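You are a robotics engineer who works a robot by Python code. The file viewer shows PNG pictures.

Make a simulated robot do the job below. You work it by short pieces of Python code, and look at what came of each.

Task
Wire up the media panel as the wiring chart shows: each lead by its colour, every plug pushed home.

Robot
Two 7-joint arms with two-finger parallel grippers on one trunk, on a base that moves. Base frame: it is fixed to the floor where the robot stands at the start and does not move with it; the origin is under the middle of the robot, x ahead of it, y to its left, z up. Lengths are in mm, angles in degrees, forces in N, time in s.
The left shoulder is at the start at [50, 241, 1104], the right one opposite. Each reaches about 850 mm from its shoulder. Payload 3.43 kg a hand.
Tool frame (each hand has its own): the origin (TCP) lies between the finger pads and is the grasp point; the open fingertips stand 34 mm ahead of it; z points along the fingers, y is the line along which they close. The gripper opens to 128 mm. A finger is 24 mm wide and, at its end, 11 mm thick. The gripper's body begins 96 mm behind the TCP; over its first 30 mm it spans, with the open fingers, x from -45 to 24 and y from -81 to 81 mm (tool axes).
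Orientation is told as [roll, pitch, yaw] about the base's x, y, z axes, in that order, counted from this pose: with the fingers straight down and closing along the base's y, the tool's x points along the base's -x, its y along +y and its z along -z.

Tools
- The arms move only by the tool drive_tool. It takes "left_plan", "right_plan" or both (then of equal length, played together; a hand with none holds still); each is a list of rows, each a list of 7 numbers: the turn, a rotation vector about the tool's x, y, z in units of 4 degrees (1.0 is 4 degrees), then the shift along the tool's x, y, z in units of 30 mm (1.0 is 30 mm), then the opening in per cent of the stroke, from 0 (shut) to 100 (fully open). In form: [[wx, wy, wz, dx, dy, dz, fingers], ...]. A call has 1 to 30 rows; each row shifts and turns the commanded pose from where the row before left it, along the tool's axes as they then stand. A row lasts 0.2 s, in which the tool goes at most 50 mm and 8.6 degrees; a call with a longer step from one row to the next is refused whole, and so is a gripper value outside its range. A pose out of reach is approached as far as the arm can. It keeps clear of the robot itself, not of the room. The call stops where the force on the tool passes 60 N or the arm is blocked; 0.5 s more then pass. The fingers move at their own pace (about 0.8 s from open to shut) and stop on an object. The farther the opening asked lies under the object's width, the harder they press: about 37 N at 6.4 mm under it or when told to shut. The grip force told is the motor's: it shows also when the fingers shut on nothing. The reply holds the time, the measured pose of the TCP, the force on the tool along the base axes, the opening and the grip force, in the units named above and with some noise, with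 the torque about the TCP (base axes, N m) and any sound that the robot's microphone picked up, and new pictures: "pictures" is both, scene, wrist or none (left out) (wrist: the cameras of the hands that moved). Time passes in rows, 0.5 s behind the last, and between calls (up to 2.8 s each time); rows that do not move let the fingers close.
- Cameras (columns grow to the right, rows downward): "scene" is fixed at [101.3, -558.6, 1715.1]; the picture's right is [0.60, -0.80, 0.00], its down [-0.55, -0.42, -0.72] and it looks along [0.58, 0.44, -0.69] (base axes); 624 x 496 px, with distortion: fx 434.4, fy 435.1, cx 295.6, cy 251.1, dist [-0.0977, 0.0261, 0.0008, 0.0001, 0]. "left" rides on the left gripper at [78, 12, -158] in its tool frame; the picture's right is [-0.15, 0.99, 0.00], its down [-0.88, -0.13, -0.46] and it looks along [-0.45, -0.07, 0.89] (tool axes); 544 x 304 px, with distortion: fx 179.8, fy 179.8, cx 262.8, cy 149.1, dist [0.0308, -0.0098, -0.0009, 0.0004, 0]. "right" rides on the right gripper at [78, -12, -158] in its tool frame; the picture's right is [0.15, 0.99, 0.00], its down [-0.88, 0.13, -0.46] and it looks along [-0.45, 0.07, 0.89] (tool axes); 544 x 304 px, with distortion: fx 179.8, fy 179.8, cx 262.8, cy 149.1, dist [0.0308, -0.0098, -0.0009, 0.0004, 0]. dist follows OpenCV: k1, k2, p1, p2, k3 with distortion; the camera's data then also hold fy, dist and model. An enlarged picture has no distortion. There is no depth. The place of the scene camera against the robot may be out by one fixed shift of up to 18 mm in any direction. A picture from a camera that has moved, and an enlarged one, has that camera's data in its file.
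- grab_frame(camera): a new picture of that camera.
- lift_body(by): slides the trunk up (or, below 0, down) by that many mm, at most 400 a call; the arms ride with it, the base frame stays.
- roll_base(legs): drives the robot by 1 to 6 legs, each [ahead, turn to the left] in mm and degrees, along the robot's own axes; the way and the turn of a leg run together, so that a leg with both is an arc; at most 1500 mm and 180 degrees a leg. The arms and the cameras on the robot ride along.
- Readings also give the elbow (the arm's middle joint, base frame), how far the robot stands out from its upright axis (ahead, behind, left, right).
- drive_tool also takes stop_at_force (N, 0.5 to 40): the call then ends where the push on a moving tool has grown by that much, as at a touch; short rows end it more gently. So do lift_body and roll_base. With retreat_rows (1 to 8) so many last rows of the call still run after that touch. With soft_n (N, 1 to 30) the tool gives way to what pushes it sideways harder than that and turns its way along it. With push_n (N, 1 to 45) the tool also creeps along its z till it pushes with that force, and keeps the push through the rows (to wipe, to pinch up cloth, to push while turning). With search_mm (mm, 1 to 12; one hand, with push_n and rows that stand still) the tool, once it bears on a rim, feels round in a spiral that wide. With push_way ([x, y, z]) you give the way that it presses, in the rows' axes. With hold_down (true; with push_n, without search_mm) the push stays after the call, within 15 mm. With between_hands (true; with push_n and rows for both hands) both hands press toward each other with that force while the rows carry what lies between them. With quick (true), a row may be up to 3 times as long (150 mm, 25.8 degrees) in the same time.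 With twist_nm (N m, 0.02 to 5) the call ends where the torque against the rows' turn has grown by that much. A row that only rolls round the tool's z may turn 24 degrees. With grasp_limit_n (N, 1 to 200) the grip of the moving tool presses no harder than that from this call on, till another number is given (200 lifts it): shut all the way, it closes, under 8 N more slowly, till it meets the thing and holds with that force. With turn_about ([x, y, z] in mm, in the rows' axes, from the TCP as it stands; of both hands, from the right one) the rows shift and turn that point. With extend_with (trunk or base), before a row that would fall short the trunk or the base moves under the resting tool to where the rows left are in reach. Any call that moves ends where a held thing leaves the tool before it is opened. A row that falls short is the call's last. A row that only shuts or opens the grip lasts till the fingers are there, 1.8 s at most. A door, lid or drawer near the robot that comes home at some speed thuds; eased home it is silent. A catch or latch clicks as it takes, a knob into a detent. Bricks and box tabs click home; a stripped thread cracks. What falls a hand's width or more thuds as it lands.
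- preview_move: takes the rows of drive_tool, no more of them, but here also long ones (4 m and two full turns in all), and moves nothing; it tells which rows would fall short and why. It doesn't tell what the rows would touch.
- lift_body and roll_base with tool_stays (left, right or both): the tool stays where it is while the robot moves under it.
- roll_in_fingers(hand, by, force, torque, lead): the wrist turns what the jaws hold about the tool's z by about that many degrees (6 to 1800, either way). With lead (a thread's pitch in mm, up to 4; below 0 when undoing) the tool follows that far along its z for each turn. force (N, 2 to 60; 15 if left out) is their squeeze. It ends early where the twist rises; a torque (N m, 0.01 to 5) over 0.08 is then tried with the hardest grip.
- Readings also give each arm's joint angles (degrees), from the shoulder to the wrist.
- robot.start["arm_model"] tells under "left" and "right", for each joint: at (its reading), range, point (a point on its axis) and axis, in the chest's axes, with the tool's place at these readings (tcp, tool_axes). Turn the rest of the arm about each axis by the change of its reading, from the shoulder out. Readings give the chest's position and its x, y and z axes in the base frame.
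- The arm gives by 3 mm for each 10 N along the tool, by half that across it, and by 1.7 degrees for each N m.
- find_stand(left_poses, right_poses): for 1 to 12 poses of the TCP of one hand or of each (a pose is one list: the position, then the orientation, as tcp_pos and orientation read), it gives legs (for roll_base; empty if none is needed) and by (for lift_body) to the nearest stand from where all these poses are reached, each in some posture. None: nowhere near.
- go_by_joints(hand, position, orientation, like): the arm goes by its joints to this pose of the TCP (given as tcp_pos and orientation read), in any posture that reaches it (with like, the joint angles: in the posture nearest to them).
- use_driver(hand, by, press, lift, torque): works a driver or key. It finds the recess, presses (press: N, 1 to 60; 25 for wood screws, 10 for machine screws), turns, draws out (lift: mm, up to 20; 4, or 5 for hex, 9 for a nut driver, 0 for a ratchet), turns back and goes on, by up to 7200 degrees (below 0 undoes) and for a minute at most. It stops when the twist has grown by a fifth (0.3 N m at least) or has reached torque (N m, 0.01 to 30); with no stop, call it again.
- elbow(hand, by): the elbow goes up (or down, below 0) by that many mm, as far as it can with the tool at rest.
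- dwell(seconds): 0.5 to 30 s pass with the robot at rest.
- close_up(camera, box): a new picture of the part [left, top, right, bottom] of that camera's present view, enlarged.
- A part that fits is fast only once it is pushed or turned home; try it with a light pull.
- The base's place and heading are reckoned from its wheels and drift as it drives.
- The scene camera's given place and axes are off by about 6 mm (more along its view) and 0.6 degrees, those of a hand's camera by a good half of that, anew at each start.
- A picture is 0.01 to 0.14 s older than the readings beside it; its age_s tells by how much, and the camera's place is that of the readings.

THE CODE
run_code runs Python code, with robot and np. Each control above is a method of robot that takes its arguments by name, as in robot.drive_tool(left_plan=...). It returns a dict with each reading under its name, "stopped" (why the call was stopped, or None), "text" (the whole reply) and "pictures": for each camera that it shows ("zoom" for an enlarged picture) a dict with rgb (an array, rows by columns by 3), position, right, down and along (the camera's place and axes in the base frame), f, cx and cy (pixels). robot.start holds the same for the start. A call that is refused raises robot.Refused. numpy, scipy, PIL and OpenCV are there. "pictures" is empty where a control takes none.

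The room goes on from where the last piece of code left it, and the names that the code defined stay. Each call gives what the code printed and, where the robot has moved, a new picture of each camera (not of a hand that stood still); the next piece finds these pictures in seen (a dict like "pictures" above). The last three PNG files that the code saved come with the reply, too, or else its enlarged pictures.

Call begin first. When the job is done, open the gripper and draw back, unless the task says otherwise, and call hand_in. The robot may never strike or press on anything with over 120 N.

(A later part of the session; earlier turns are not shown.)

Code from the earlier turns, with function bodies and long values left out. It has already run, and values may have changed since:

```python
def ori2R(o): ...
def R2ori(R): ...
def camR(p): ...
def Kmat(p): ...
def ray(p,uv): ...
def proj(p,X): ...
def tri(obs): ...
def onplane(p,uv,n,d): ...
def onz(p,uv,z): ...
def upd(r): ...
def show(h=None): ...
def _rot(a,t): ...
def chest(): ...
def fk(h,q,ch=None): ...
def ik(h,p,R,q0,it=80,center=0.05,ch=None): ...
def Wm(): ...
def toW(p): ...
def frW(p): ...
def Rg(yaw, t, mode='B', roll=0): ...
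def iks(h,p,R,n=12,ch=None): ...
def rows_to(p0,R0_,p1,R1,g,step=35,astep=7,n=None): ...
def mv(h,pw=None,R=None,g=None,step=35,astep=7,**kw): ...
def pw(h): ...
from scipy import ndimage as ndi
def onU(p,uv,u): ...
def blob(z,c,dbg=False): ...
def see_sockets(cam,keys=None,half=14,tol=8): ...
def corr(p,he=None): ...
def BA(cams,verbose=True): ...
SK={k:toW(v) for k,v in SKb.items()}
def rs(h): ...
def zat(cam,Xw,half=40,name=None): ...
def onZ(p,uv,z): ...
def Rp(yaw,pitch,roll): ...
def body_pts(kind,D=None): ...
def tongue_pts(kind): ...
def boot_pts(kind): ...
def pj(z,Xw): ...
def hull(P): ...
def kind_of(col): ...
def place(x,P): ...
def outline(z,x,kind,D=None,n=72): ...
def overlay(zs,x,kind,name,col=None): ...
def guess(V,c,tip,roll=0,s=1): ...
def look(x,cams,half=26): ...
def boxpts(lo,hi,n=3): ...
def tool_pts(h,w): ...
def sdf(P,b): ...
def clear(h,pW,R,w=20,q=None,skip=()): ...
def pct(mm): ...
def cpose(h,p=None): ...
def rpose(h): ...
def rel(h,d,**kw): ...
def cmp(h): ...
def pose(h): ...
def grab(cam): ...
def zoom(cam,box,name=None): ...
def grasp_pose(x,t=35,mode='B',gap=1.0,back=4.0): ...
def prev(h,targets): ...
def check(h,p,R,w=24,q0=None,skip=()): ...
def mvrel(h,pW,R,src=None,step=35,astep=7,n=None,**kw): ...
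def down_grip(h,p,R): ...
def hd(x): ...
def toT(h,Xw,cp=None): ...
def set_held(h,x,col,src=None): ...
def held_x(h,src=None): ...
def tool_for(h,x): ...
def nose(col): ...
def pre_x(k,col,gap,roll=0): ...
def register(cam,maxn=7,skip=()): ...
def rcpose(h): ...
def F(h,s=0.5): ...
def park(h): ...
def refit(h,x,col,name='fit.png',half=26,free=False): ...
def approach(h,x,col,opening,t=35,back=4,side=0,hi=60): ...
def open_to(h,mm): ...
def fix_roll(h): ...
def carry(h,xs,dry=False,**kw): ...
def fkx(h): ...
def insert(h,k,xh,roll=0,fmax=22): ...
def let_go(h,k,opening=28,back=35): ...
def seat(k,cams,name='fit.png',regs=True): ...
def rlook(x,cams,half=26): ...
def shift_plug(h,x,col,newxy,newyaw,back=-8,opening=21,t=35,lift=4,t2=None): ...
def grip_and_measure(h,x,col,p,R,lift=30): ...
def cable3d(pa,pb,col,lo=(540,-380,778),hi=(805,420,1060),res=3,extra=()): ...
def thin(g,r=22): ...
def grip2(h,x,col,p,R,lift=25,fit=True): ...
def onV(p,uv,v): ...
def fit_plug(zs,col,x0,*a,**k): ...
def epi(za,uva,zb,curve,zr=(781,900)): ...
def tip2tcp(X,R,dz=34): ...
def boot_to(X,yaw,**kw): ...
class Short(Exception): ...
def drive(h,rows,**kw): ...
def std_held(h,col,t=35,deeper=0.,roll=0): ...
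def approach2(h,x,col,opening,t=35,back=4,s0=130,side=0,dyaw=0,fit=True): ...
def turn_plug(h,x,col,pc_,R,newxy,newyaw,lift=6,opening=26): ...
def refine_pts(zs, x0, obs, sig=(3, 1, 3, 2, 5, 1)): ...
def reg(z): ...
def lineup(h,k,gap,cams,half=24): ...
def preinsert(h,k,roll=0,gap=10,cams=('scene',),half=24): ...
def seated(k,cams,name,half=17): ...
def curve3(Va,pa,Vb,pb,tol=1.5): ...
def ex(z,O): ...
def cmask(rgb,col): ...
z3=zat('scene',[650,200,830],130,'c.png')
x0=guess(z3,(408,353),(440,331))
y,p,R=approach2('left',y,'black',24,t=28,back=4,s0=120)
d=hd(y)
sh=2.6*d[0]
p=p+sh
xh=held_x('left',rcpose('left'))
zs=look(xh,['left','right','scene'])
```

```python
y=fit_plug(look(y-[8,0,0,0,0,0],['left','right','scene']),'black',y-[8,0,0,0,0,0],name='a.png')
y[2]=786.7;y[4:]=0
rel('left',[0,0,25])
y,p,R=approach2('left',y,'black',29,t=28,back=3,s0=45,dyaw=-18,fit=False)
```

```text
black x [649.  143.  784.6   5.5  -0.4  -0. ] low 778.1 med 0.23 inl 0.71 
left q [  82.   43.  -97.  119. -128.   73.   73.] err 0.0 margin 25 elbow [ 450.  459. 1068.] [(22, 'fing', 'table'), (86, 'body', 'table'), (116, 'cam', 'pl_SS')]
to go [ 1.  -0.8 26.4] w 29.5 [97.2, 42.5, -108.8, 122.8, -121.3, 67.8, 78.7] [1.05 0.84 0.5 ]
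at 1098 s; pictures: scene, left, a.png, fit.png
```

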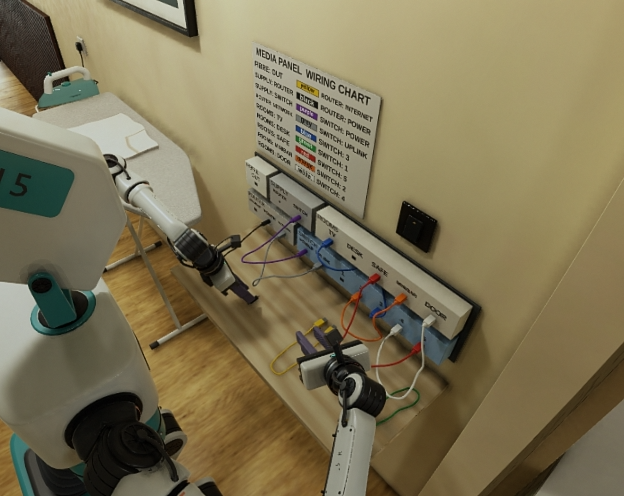

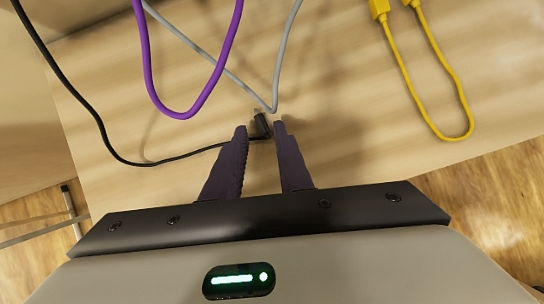

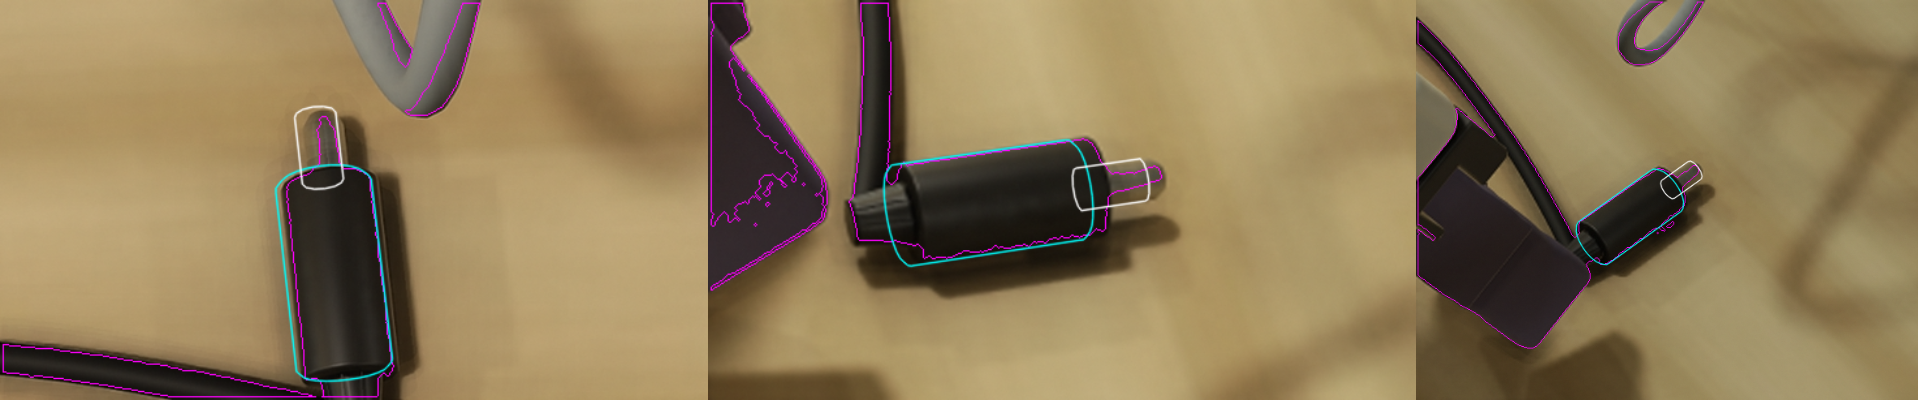

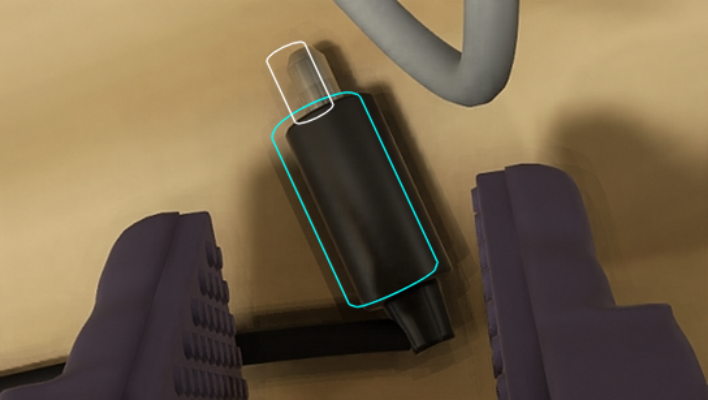

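```python
d=hd(y);sh=-0.6*d[0]-1.8*d[1];y[:3]+=sh;p=p+sh
xx=grip2('left',y,'black',p,R,lift=6,fit=False)
if xx is not None:
    rel('left',[-40,0,10],step=10,stop_at_force=3)
    xh=held_x('left',rcpose('left'));zs=look(xh,['left','right','scene']);overlay(zs,xh,'round','a.png')
```

```text
touch at [ 1.26  0.58 -1.94] [0.3, 1.0, 0.9]
grip 11.6 36.5 [-0.8, 0.3, 0.8]
in hand [-0.1   0.07 34.01] axis [0.88 0.   0.48]
at 1107 s; pictures: scene, left, held.png, a.png
```

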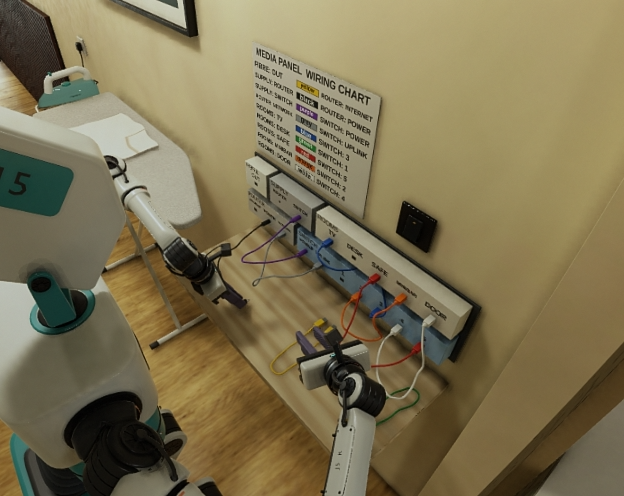

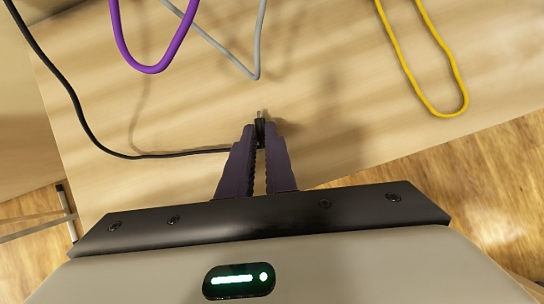

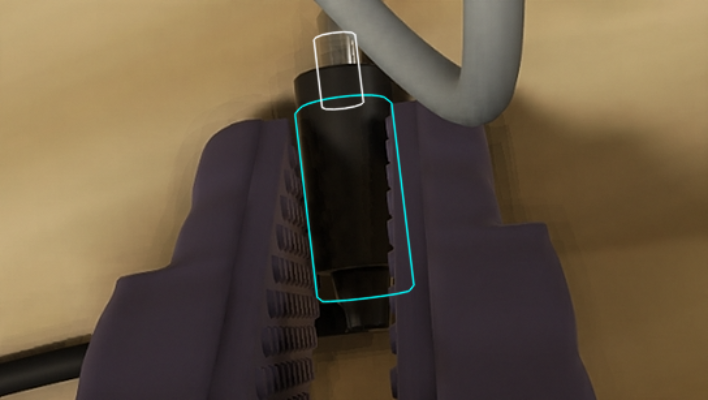

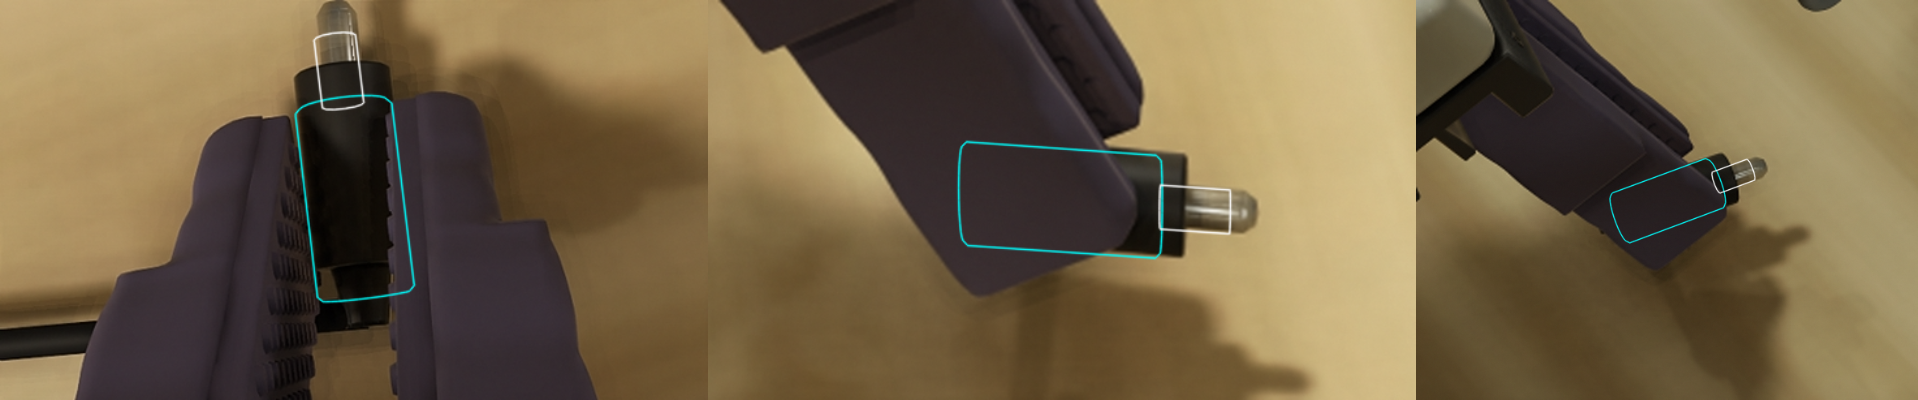

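```python
x2=refine_pts([zs[0]],xh,[(0,(12.65,0,6.2),(342,63)),(0,(-12.65,0,6.2),(356,264))],sig=(5,5,.01,3,.01,.01));print(x2-xh)
overlay(zs,x2,'round','a.png')
set_held('left',x2,'black',rcpose('left'))
carry('left',[np.r_[600,200,850,-5,0,0],np.r_[605,235,950,0,0,0],np.r_[670,230,1005,0,0,0],np.r_[745,222,1005,0,0,0]],step=15,stop_at_force=3)
p_=[680,40,1030];R_=Rg(70,70,'B');check('right',p_,R_,28);mv('right',[620,-100,1030],R_,step=25);mv('right',p_,R_,step=20)
xh,zs=preinsert('left','SR',0,10,cams=('right','scene'),half=22)
```

```text
moved [ 3.8 -1.2  0.  -2.8  0.   0. ] res [-0.   0.2  0.  -0.2]
[ 3.81 -1.16  0.   -2.84  0.    0.  ]
left q [  92.   53.  -96.  135. -121.   82.   85.] err 0.0 margin 9 elbow [ 414.  500. 1110.] [(85, 'fing', 'table'), (148, 'body', 'table'), (165, 'body', 'board')]
left q [ 111.   58.  -94.  132. -101.   87.   80.] err 0.0 margin 12 elbow [ 385.  516. 1168.] [(184, 'fing', 'pl_NET'), (185, 'fing', 'table'), (186, 'fing', 'pl_RP')]
left q [117.  50. -95. 115. -95.  87.  69.] err 0.0 margin 28 elbow [ 404.  490. 1198.] [(125, 'fing', 'pl_SS'), (143, 'fing', 'panel'), (160, 'fing', 'pl_NET')]
left q [113.  42. -96.  97. -97.  83.  60.] err 0.0 margin 32 elbow [ 437.  455. 1197.] [(65, 'fing', 'pl_SS'), (68, 'fing', 'panel'), (99, 'cam', 'wall')]
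every row is in reach
left [ 745.   222.4 1005.3   -0.1    0.     0.1] [ 0.36  0.69 -0.8 ] 11.6 [113.4, 42.2, -96.8, 97.1, -96.3, 82.4, 60.1]
right q [ 69.  37. -62. 101. -83.  40. -22.] err 0.0 margin 43 elbow [ 425. -394. 1024.] [(63, 'fing', 'pl_TV'), (68, 'body', 'pl_SAFE'), (82, 'body', 'panel')]
left q [111.  39. -96.  88. -97.  81.  55.] err 0.0 margin 34 elbow [ 449.  438. 1196.] [(35, 'fing', 'panel'), (55, 'fing', 'pl_SS'), (66, 'cam', 'wall')]
reg left ['SR', 'OUT', 'INT'] [ 0.27  0.89  0.86  0.1  -0.03  0.06] res 0.03
reg right ['DESK', 'SR', 'INT'] [-0.5   1.43 -0.73  0.17  0.   -0.05] res 0.03
held rel [-10.9   0.8  -0.8   0.4  -0.2  -0.2] F [ 0.24 -0.16 -0.19]
at 1128 s; pictures: scene, right, left, a.png, fit.png
```

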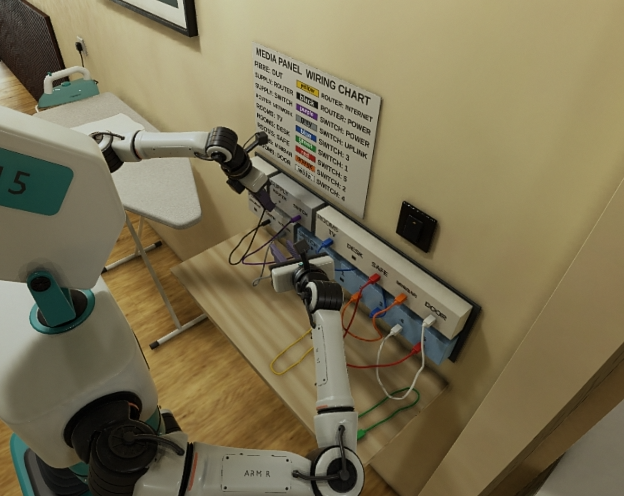

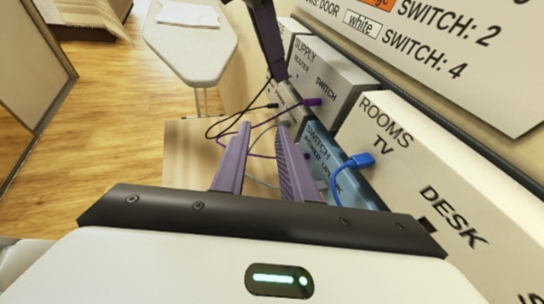

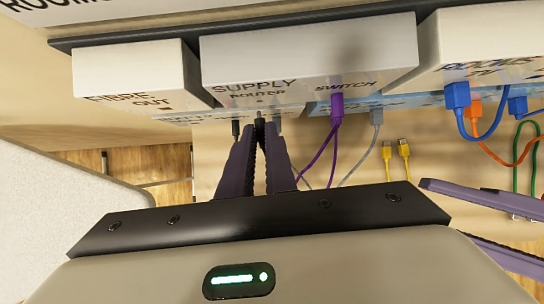

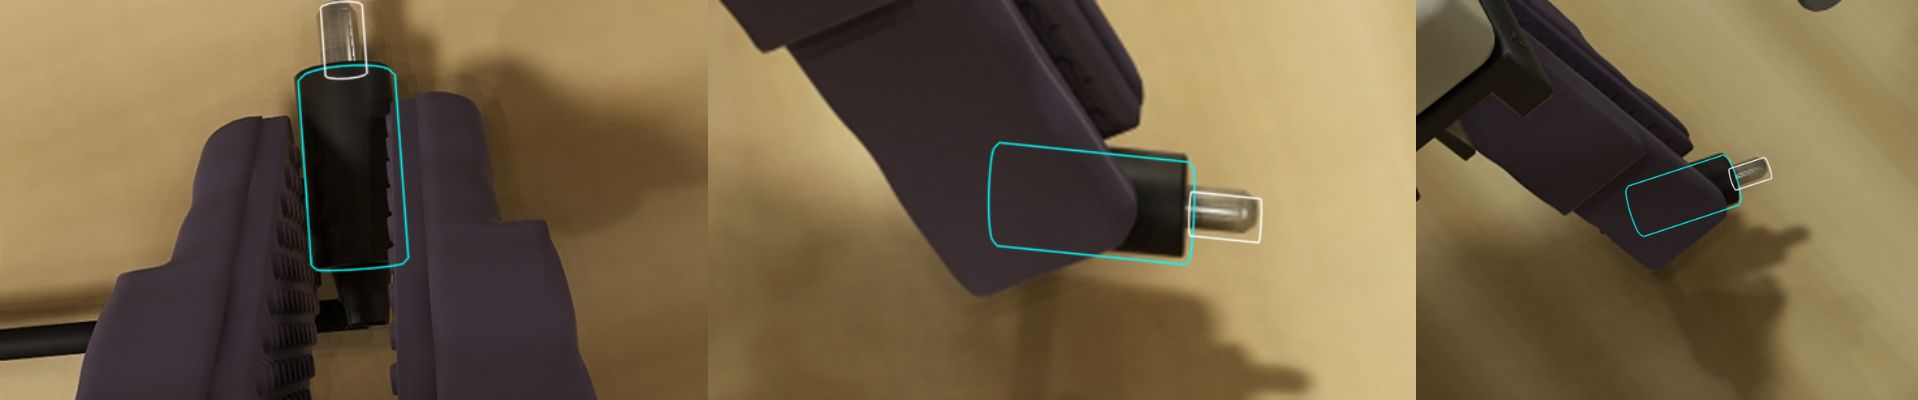

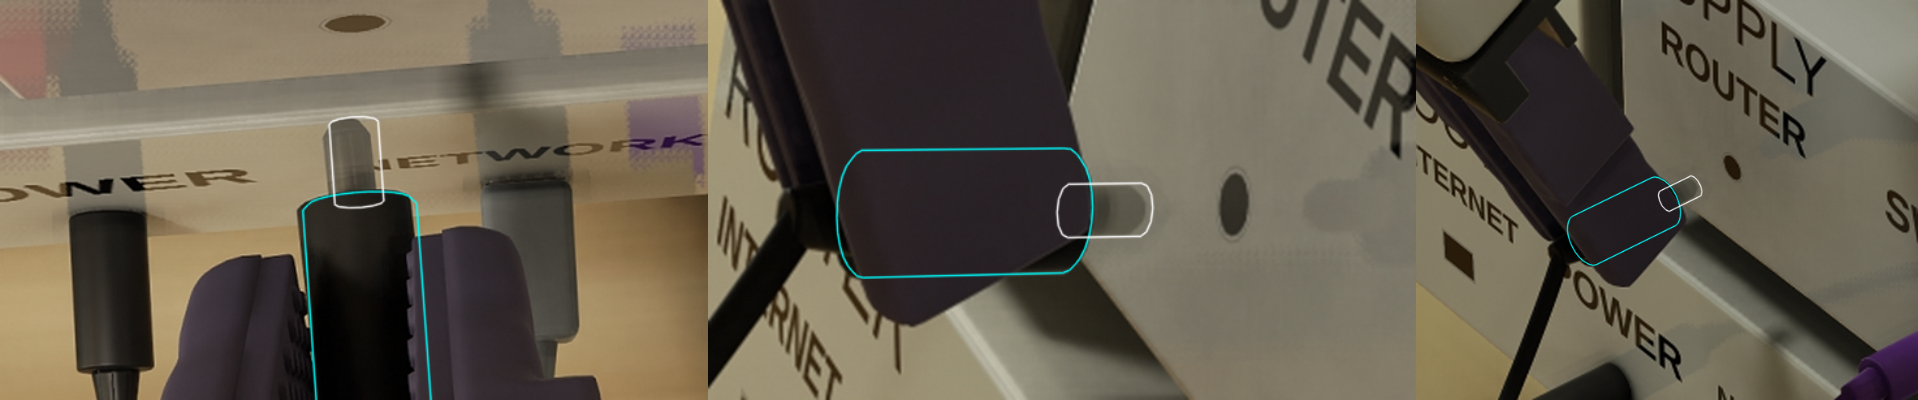

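```python
set_held('left',xh+[-.2,.35,0,1.6,0,0],'black',rcpose('left'))
xh,zs=preinsert('left','SR',0,8,cams=('right',),half=22)
for z in zs: print('socket px',proj(z,frW(SK['SR']))[0]*400/z['rgb'].shape[0])
```

```text
left q [111.  39. -95.  88. -97.  81.  53.] err 0.0 margin 34 elbow [ 449.  439. 1194.] [(34, 'fing', 'panel'), (54, 'fing', 'pl_SS'), (65, 'cam', 'wall')]
reg left ['SR', 'OUT', 'INT'] [-0.29  0.12  0.43  0.03  0.03  0.07] res 0.03
reg right ['DESK', 'SR', 'INT'] [-0.52  1.45 -0.67  0.17  0.01 -0.05] res 0.03
held rel [-8.1  1.4  0.3 -0.3  0.1  0.2] F [-0.01 -0.57 -0.08]
socket px [338.89  36.37]
socket px [510.13 204.25]
at 1130 s; pictures: scene, fit.png
```

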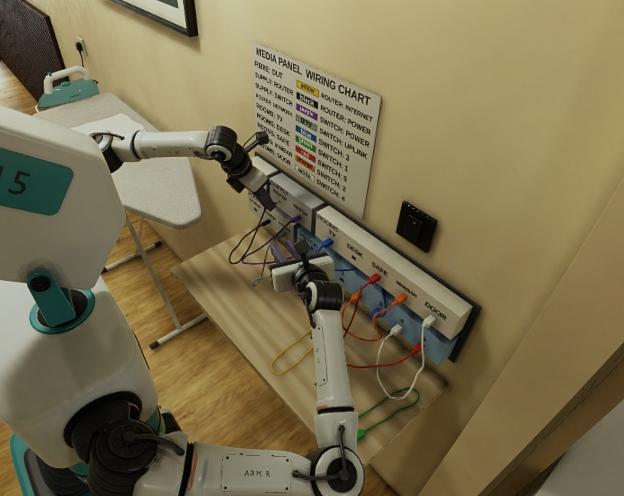

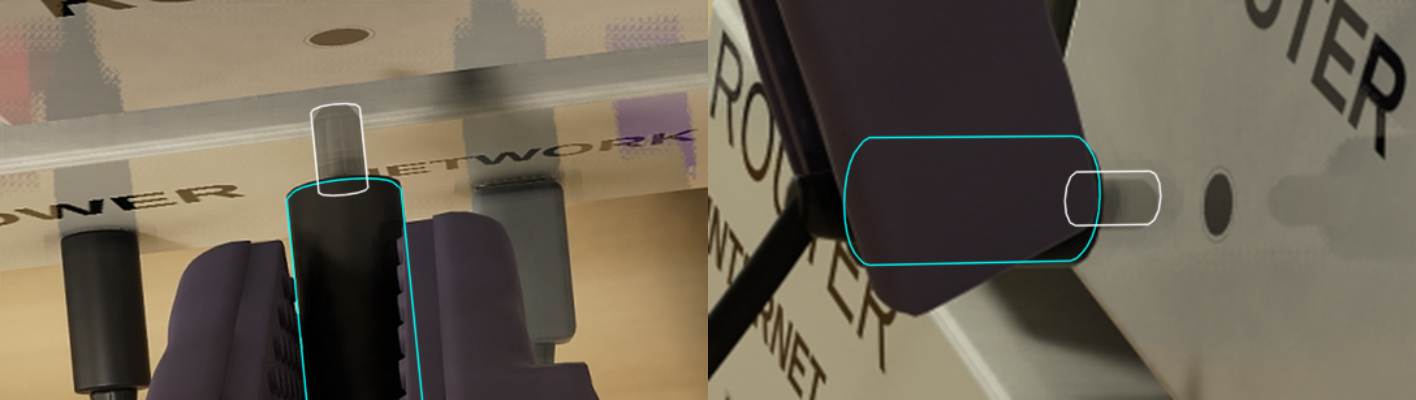

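```python
ok=insert('left','SR',xh+[0,0,-.5,0,0,0],0,fmax=20)
if ok:
    let_go('left','SR',opening=26,back=35)
    register('left');register('right');x,zs=seated('SR',['left','right'],'a.png')
```

```text
[(-2.1, -0.3, 0.1, -0.4), (-0.5, 0.0, 0.4, 0.6), (0.5, 1.1, 0.7, 2.3), (1.6, 2.8, 1.4, 1.0), (3.1, 4.4, 1.5, 1.0), (3.8, 5.5, 0.1, 0.4), (4.8, 7.8, 0.5, 0.6), (6.3, 10.4, 0.1, 0.5), (10.2, 8.0, 0.8, 0.2), (10.0, 10.9, 1.4, 0.2), (9.5, 16.0, 1.5, 0.6), (9.4, 19.0, 0.4, 0.4), (9.3, 23.4, 1.2, 0.6)]
home [ 9.31 -0.6  -0.12] 11.5
eased to [-3.83 -0.49  0.34]
reg left ['OUT', 'DESK'] [-1.01 -0.35  0.74 -0.04  0.03 -0.05] res 0.01
reg right ['DESK'] [-0.39  1.58 -0.74  0.03  0.03  0.03] res 0.01
at 1151 s; pictures: scene, left, a.png
```

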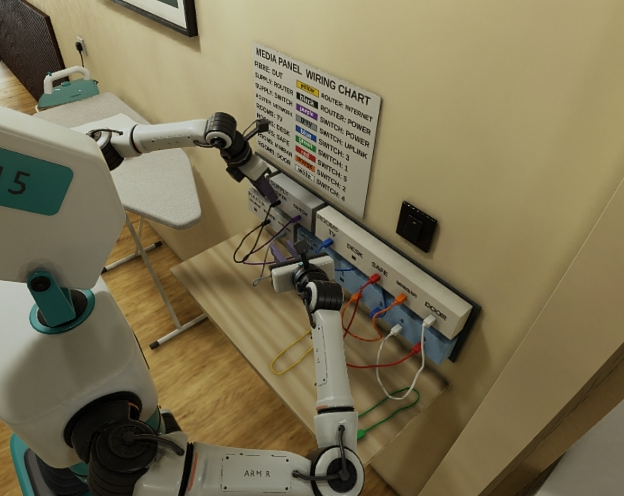

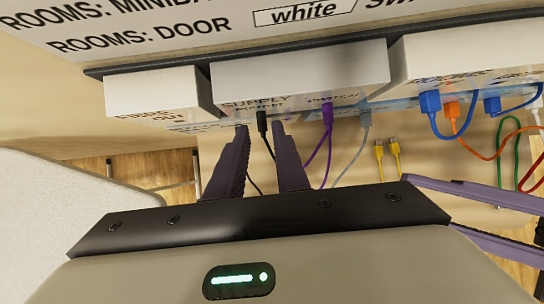

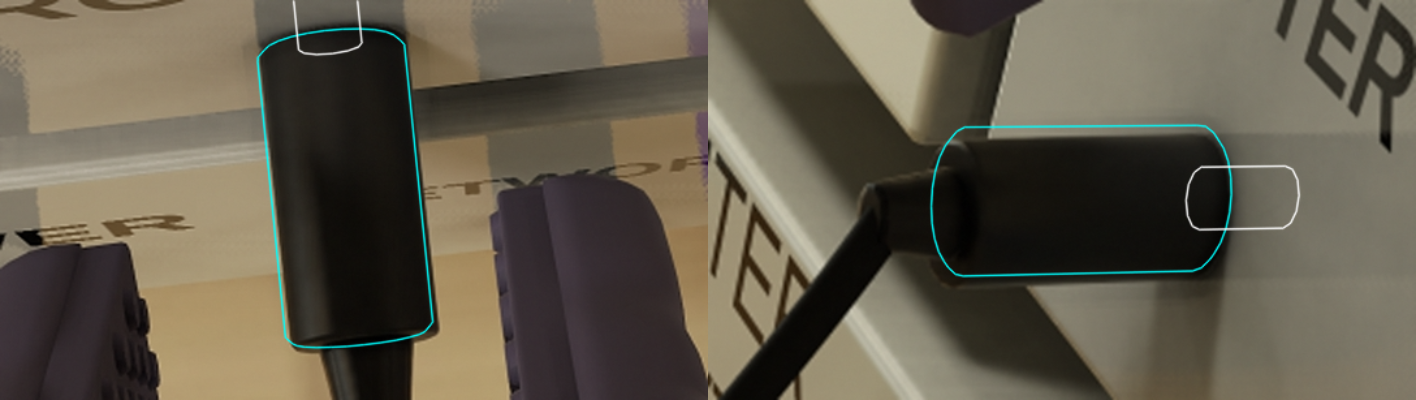

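```python
mv('right',[600,-100,1060],step=25);mv('right',[540,-370,1000],Rg(50,55,'B'),step=30)
rel('left',[-120,0,20],step=20)
mv('left',[600,20,1000],Rg(-5,35,'B'),step=25)
z1=zat('left',[680,-55,790],110,'c.png')
V=corr(grab('left'));m=cmask(z1['rgb'],'yellow');dt=ndi.distance_transform_edt(m);lab,n=ndi.label(dt>.6*dt.max())
cs=[ndi.center_of_mass(lab==i)[::-1] for i in range(1,n+1)];print(cs)
YY=[]
for i,c in enumerate(cs[:2]):
    x0=np.r_[onZ(z1,np.array(c),788),-5,0,0];YY.append(fit_plug(look(x0,['left','scene']),'yellow',x0,name='ab'[i]+'.png'))
```

```text
!! off target by 3.1 mm 0.1 deg [46.0, 110.6, -52.4, 110.7, -26.4, 50.8, -71.2]
[(282.1268656716418, 76.27611940298507), (233.81372549019608, 91.91666666666667)]
yellow x [737.9 -74.5 785.5   7.6   0.5   0.8] low 779.3 med 0.06 inl 0.97 
yellow x [735.  -38.  785.7  -3.3   0.5  -0.6] low 779.5 med 0.08 inl 0.96
at 1159 s; pictures: scene, right, left, c.png, a.png, b.png
```

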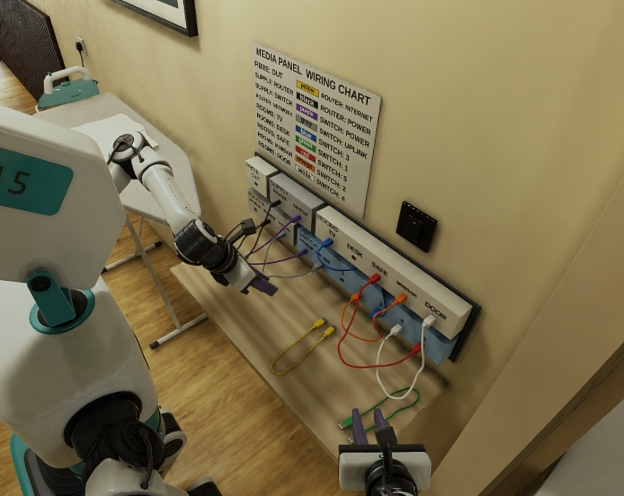

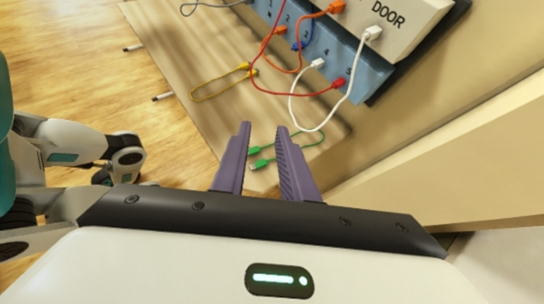

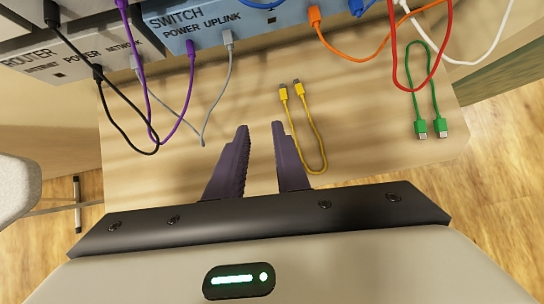

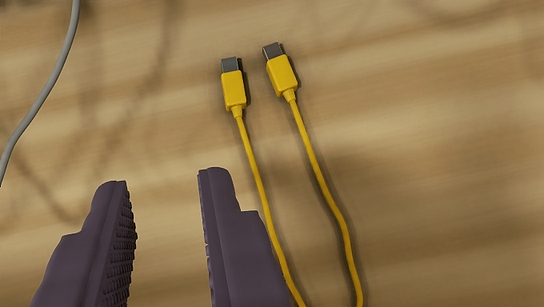

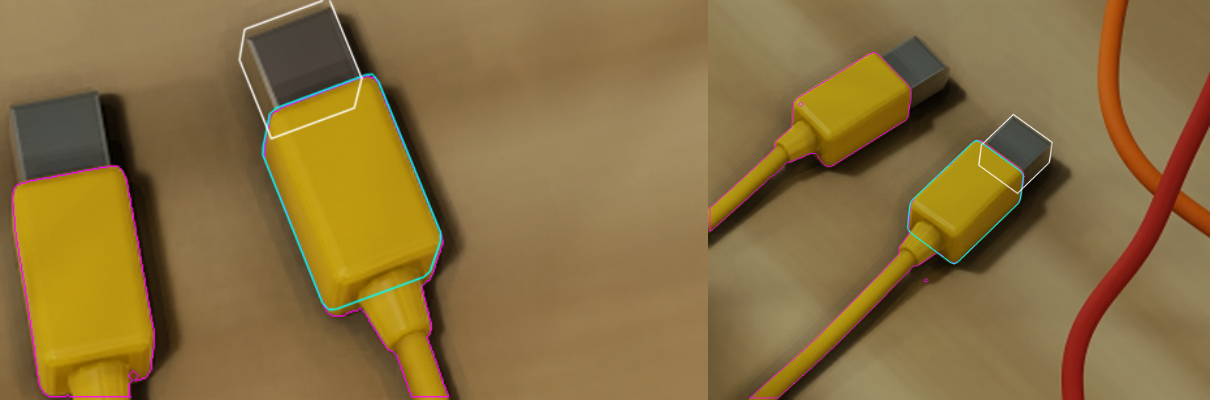

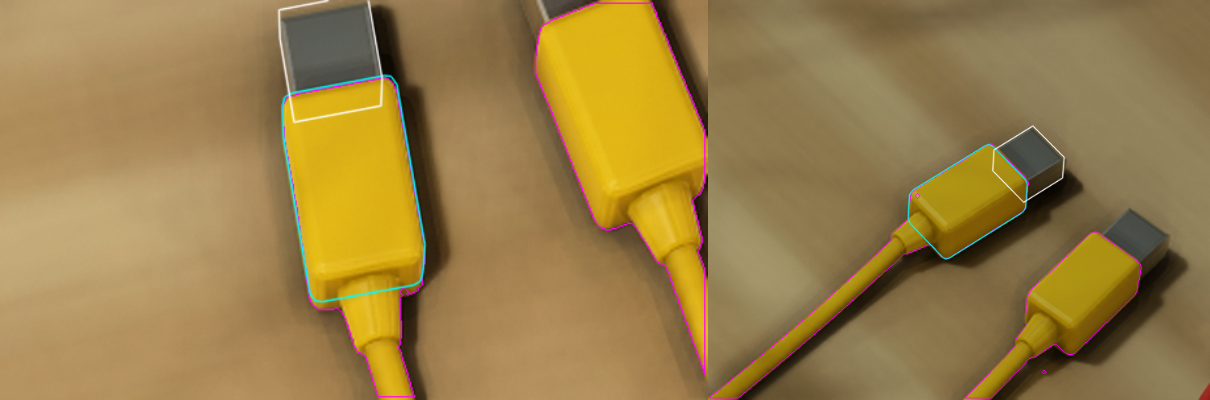

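```python
y=YY[0].copy();y[2]=786.3;y[4:]=0
y,p,R=approach2('left',y,'yellow',24,t=32,back=4,s0=140,dyaw=-4)
```

```text
left q [  87.   -8. -105.   67. -120.   73.   90.] err 0.0 margin 15 elbow [ 507.  196. 1089.] [(21, 'fing', 'table'), (48, 'cam', 'pl_SAFE'), (74, 'body', 'pl_S2')]
yellow x [737.9 -75.7 786.3   7.7  -0.   -0.2] low 780.2 med 0.04 inl 0.98 
yellow x [737.5 -74.8 786.3   7.4  -0.    0.1] low 780.2 med 0.05 inl 0.98 
to go [-0.4 -0.6 30.2] w 24.3 [94.2, -8.3, -108.2, 70.9, -112.9, 72.5, 93.1] [-0.25 -0.26 -0.4 ]
at 1163 s; pictures: scene, left, fit.png
```

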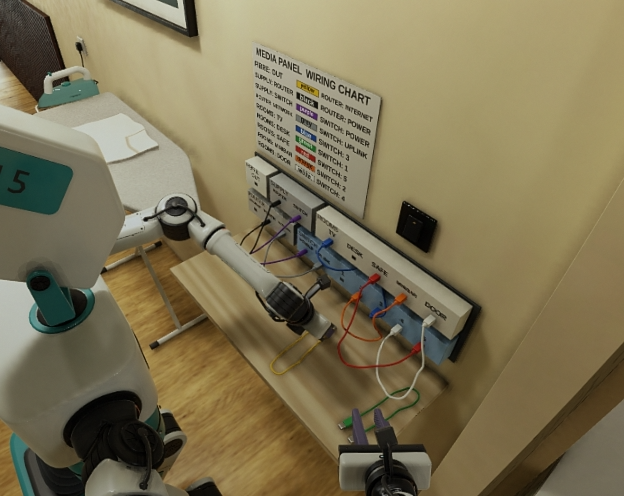

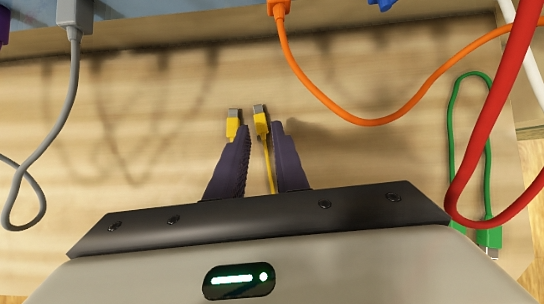

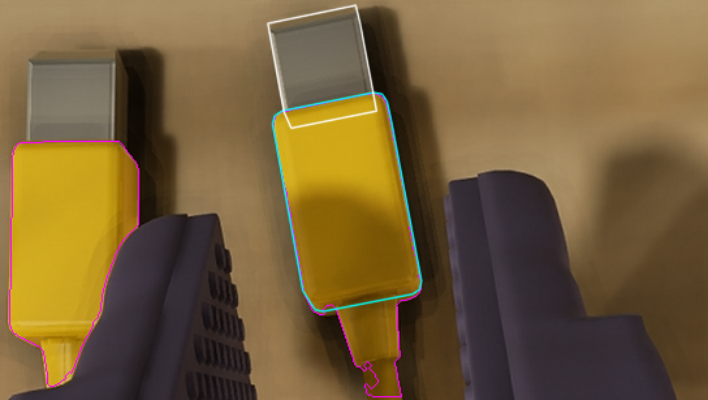

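```python
xx=grip2('left',y,'yellow',p,R,lift=20)
if xx is not None:
    carry('left',[np.r_[680,-50,850,0,0,0],np.r_[650,-20,980,0,10,0],np.r_[670,-10,1120,0,25,0],np.r_[670,0,1250,0,30,0]],step=14,astep=5)
    robot.dwell(seconds=2)
    z3=zat('scene',[620,0,880],120,'c.png')
```

```text
STOP stopped in row 8 (left hand): the force on the tool changed by as much as was asked; the commanded pose now lies on the row's line, as far along as the tool got
touch at [ 2.15 -0.43 -0.96] [-0.3, -0.2, 0.1]
grip 13.8 36.7 [-0.2, -0.6, 1.0]
yellow x [737.  -74.7 786.9   3.8  -0.    0. ] low 780.8 med 0.06 inl 0.67 
in hand [-0.99 -0.15 34.73] axis [ 0.84 -0.01  0.53]
left q [  99.    0. -105.   90. -114.   77.   97.] err 0.0 margin 23 elbow [ 512.  242. 1151.] [(85, 'fing', 'table'), (100, 'fing', 'pl_S2'), (114, 'fing', 'pl_UP')]
left q [ 119.    6. -103.  106. -106.   82.  105.] err 0.0 margin 29 elbow [ 479.  272. 1255.] [(131, 'fing', 'pl_TV'), (157, 'fing', 'pl_SAFE'), (164, 'fing', 'pl_UP')]
left q [ 132.    9.  -99.  106. -107.   85.  100.] err 0.0 margin 30 elbow [ 438.  288. 1313.] [(168, 'fing', 'panel'), (172, 'fing', 'pl_TV'), (192, 'fing', 'wall')]
left q [ 141.   10.  -92.   95. -102.   89.   86.] err 0.0 margin 26 elbow [ 403.  298. 1346.] [(194, 'fing', 'wall'), (243, 'fing', 'panel'), (257, 'body', 'wall')]
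every row is in reach
left [ 670.3    1.6 1250.2   -0.3   30.     0.1] [-0.86 -0.28 -1.3 ] 13.8 [135.3, 10.6, -86.2, 94.9, -106.7, 93.5, 84.0]
at 1181 s; pictures: scene, left, held.png, c.png
```

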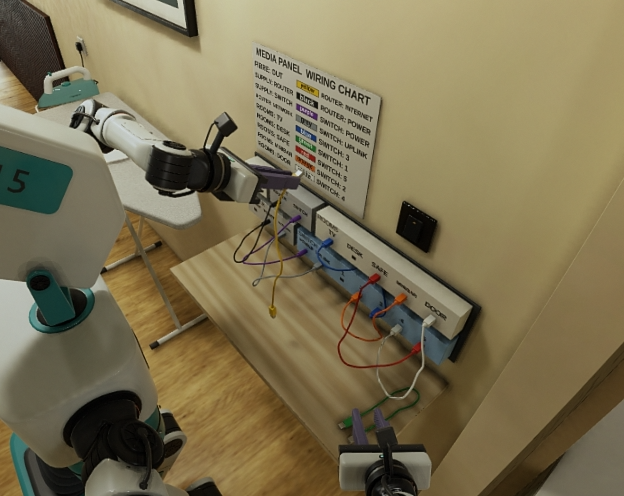

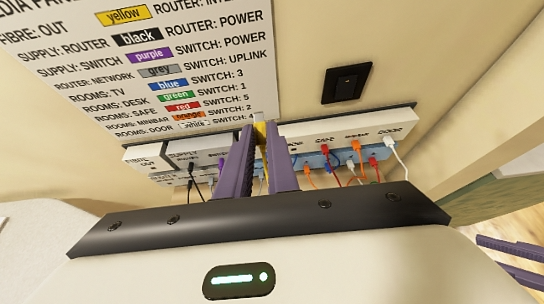

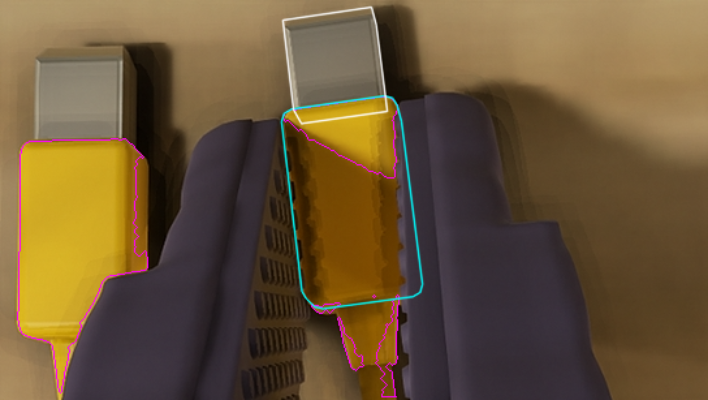

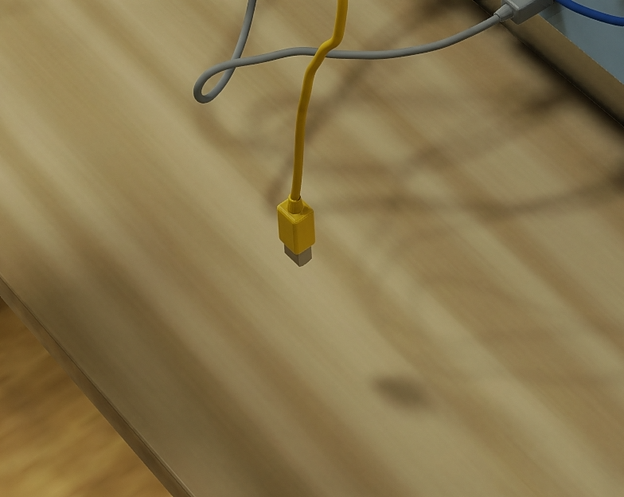

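```python
carry('left',[np.r_[650,60,1290,0,30,0],np.r_[650,250,1290,0,30,0],np.r_[670,355,1280,0,30,0],np.r_[780,355,1235,0,30,0]],step=12,astep=5)
mv('right',[580,-150,1000],Rg(70,65,'B'),step=30);mv('right',[590,20,930],Rg(70,70,'B'),step=25)
robot.dwell(seconds=3)
zs=look(np.r_[720,355,858,0,0,0],['scene','right'],50)
def cen(z,col):
    m=cmask(z['rgb'],col);dt=ndi.distance_transform_edt(m);return np.array(ndi.center_of_mass(dt>.7*dt.max())[::-1])
X,e=tri([(z,cen(z,'yellow')) for z in zs]);c=toW(X);print(c,e)
zs=look(np.r_[c,0,0,0],['scene','right'],28)
for i,yaw in enumerate((0,50,-50)):
    yy=fit_plug(zs,'yellow',np.r_[c,yaw,-88,0],table=False,name='abc'[i]+'.png');print(Rp(*yy[3:6]).round(2).T[2])
```

```text
left q [144.  20. -88.  99. -98.  92.  79.] err 0.0 margin 23 elbow [ 384.  352. 1348.] [(214, 'fing', 'wall'), (277, 'body', 'wall'), (286, 'fing', 'panel')]
left q [138.  53. -79. 113. -99.  94.  60.] err 0.0 margin 21 elbow [ 347.  500. 1261.] [(214, 'fing', 'wall'), (277, 'body', 'wall'), (286, 'fing', 'panel')]
left q [ 129.   67.  -72.  110. -101.   90.   42.] err 0.0 margin 25 elbow [ 319.  543. 1200.] [(194, 'fing', 'wall'), (257, 'body', 'wall'), (265, 'fing', 'panel')]
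left q [ 118.   61.  -78.   98. -110.   76.   39.] err 0.0 margin 39 elbow [ 360.  525. 1191.] [(84, 'fing', 'wall'), (147, 'body', 'wall'), (171, 'fing', 'panel')]
every row is in reach
left [ 779.4  353.8 1234.3   -0.2   30.     0. ] [-0.19  0.88 -0.2 ] 13.8 [123.9, 61.3, -85.7, 98.3, -108.1, 72.8, 40.2]
[721.9  370.41 871.31] [0.04, 0.04]
yellow x [720.5 367.8 873.6   5.2 -91.1   2. ] low 860.9 med 0.07 inl 0.94 
[ 1.    0.06 -0.02]
yellow x [720.6 367.7 873.2  31.  -85.  -21.9] low 860.1 med 0.4 inl 0.59 
[0.6  0.8  0.08]
yellow x [ 720.3  366.9  874.2 -112.6  -54.6  -64.4] low 859.4 med 0.2 inl 0.67 
[ 0.7  -0.67  0.25]
at 1199 s; pictures: scene, right, left, a.png, b.png, c.png
```

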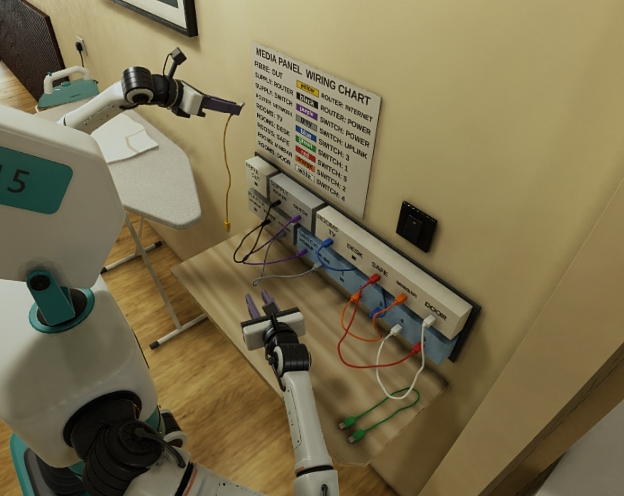

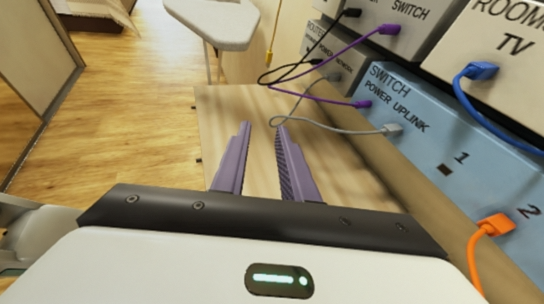

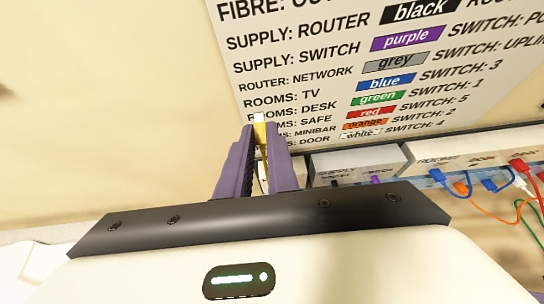

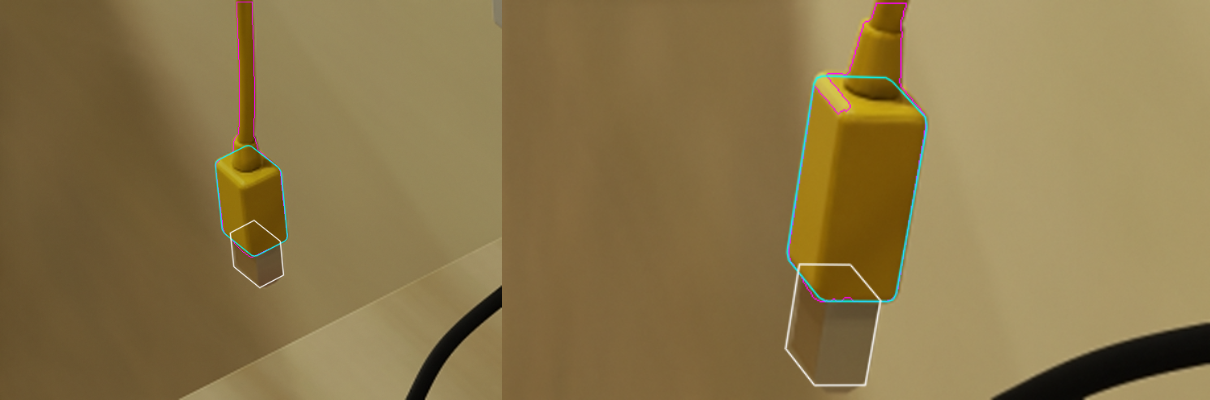

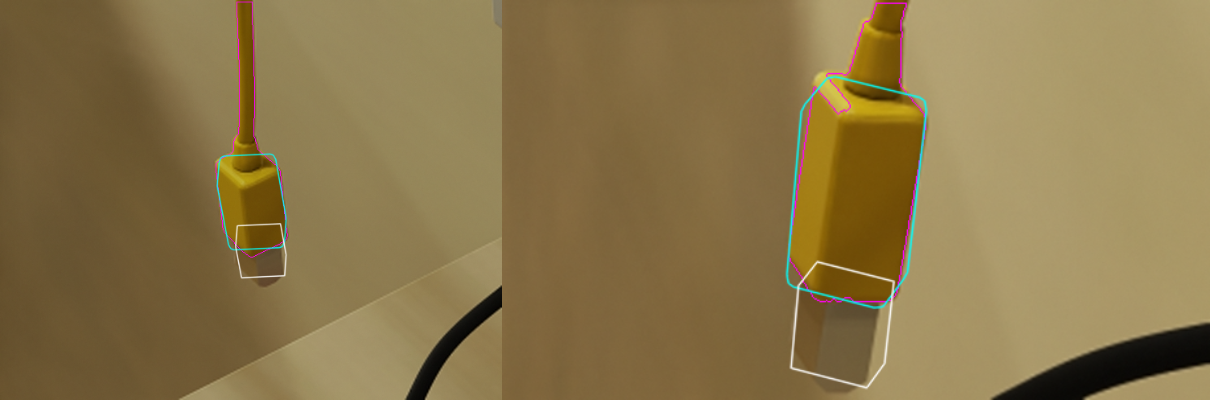

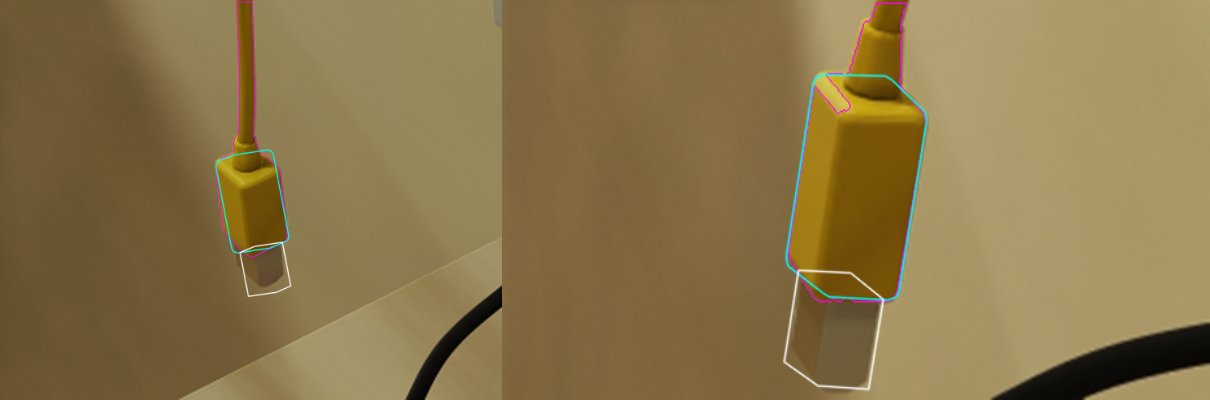

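```python
tip=np.array([720.3,367.8,849.0]);b=held_x('left')[:3]+[738-tip[0],338-tip[1],0];dz=tip[2]-780.3
d=np.array([-1.,0,0])
P=[np.r_[b+[0,0,-dz+15],0,30,0],np.r_[b+[0,0,-dz],0,30,0],np.r_[b+[0,0,-dz-5]+d*18,0,30,0],np.r_[b+[0,0,-dz-20]+d*38,0,30,0],np.r_[b+[0,0,-dz-50]+d*55,0,28,0]]
carry('left',P[:1],step=8);robot.dwell(seconds=2)
carry('left',P[1:],step=6,astep=3)
carry('left',[np.r_[725,325,1050,0,18,0]],step=8,astep=2)
z3=zat('scene',[680,330,850],130,'c.png');z2=zat('right',[680,330,850],130,'b.png')
```

```text
left q [ 113.   60.  -82.  103. -117.   71.   48.] err 0.0 margin 41 elbow [ 370.  521. 1179.] [(67, 'fing', 'wall'), (115, 'fing', 'panel'), (131, 'body', 'wall')]
every row is in reach
left [ 796.3  322.7 1181.7   -0.1   30.    -0.1] [-0.28  0.35 -0.8 ] 13.8 [117.8, 60.2, -87.7, 103.3, -115.3, 68.7, 48.7]
left q [ 111.   61.  -82.  105. -119.   70.   49.] err 0.0 margin 39 elbow [ 369.  524. 1172.] [(67, 'fing', 'wall'), (101, 'fing', 'panel'), (131, 'body', 'wall')]
left q [ 110.   63.  -80.  110. -119.   72.   50.] err 0.0 margin 34 elbow [ 359.  531. 1166.] [(85, 'fing', 'wall'), (106, 'fing', 'panel'), (149, 'body', 'wall')]
left q [ 108.   67.  -79.  115. -120.   73.   53.] err 0.0 margin 29 elbow [ 346.  540. 1156.] [(105, 'fing', 'wall'), (107, 'fing', 'panel'), (158, 'fing', 'pl_SR')]
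left q [ 105.   70.  -78.  120. -121.   73.   55.] err 0.0 margin 24 elbow [ 336.  547. 1145.] [(104, 'fing', 'panel'), (121, 'fing', 'wall'), (140, 'fing', 'pl_SR')]
every row is in reach
left [ 740.7  323.  1118.8    0.1   28.    -0.1] [ 0.82  0.48 -1.  ] 13.8 [116.0, 69.7, -90.0, 120.1, -118.7, 70.2, 56.8]
left q [ 103.   70.  -81.  120. -116.   75.   54.] err 0.0 margin 24 elbow [ 335.  549. 1138.] [(95, 'fing', 'panel'), (111, 'fing', 'pl_SR'), (134, 'fing', 'wall')]
every row is in reach
left [ 724.7  325.  1048.3    0.    17.9    0.1] [-0.92 -0.5   0.  ] 13.8 [114.9, 70.0, -94.9, 120.2, -113.8, 71.5, 56.0]
at 1211 s; pictures: scene, left, c.png, b.png
```

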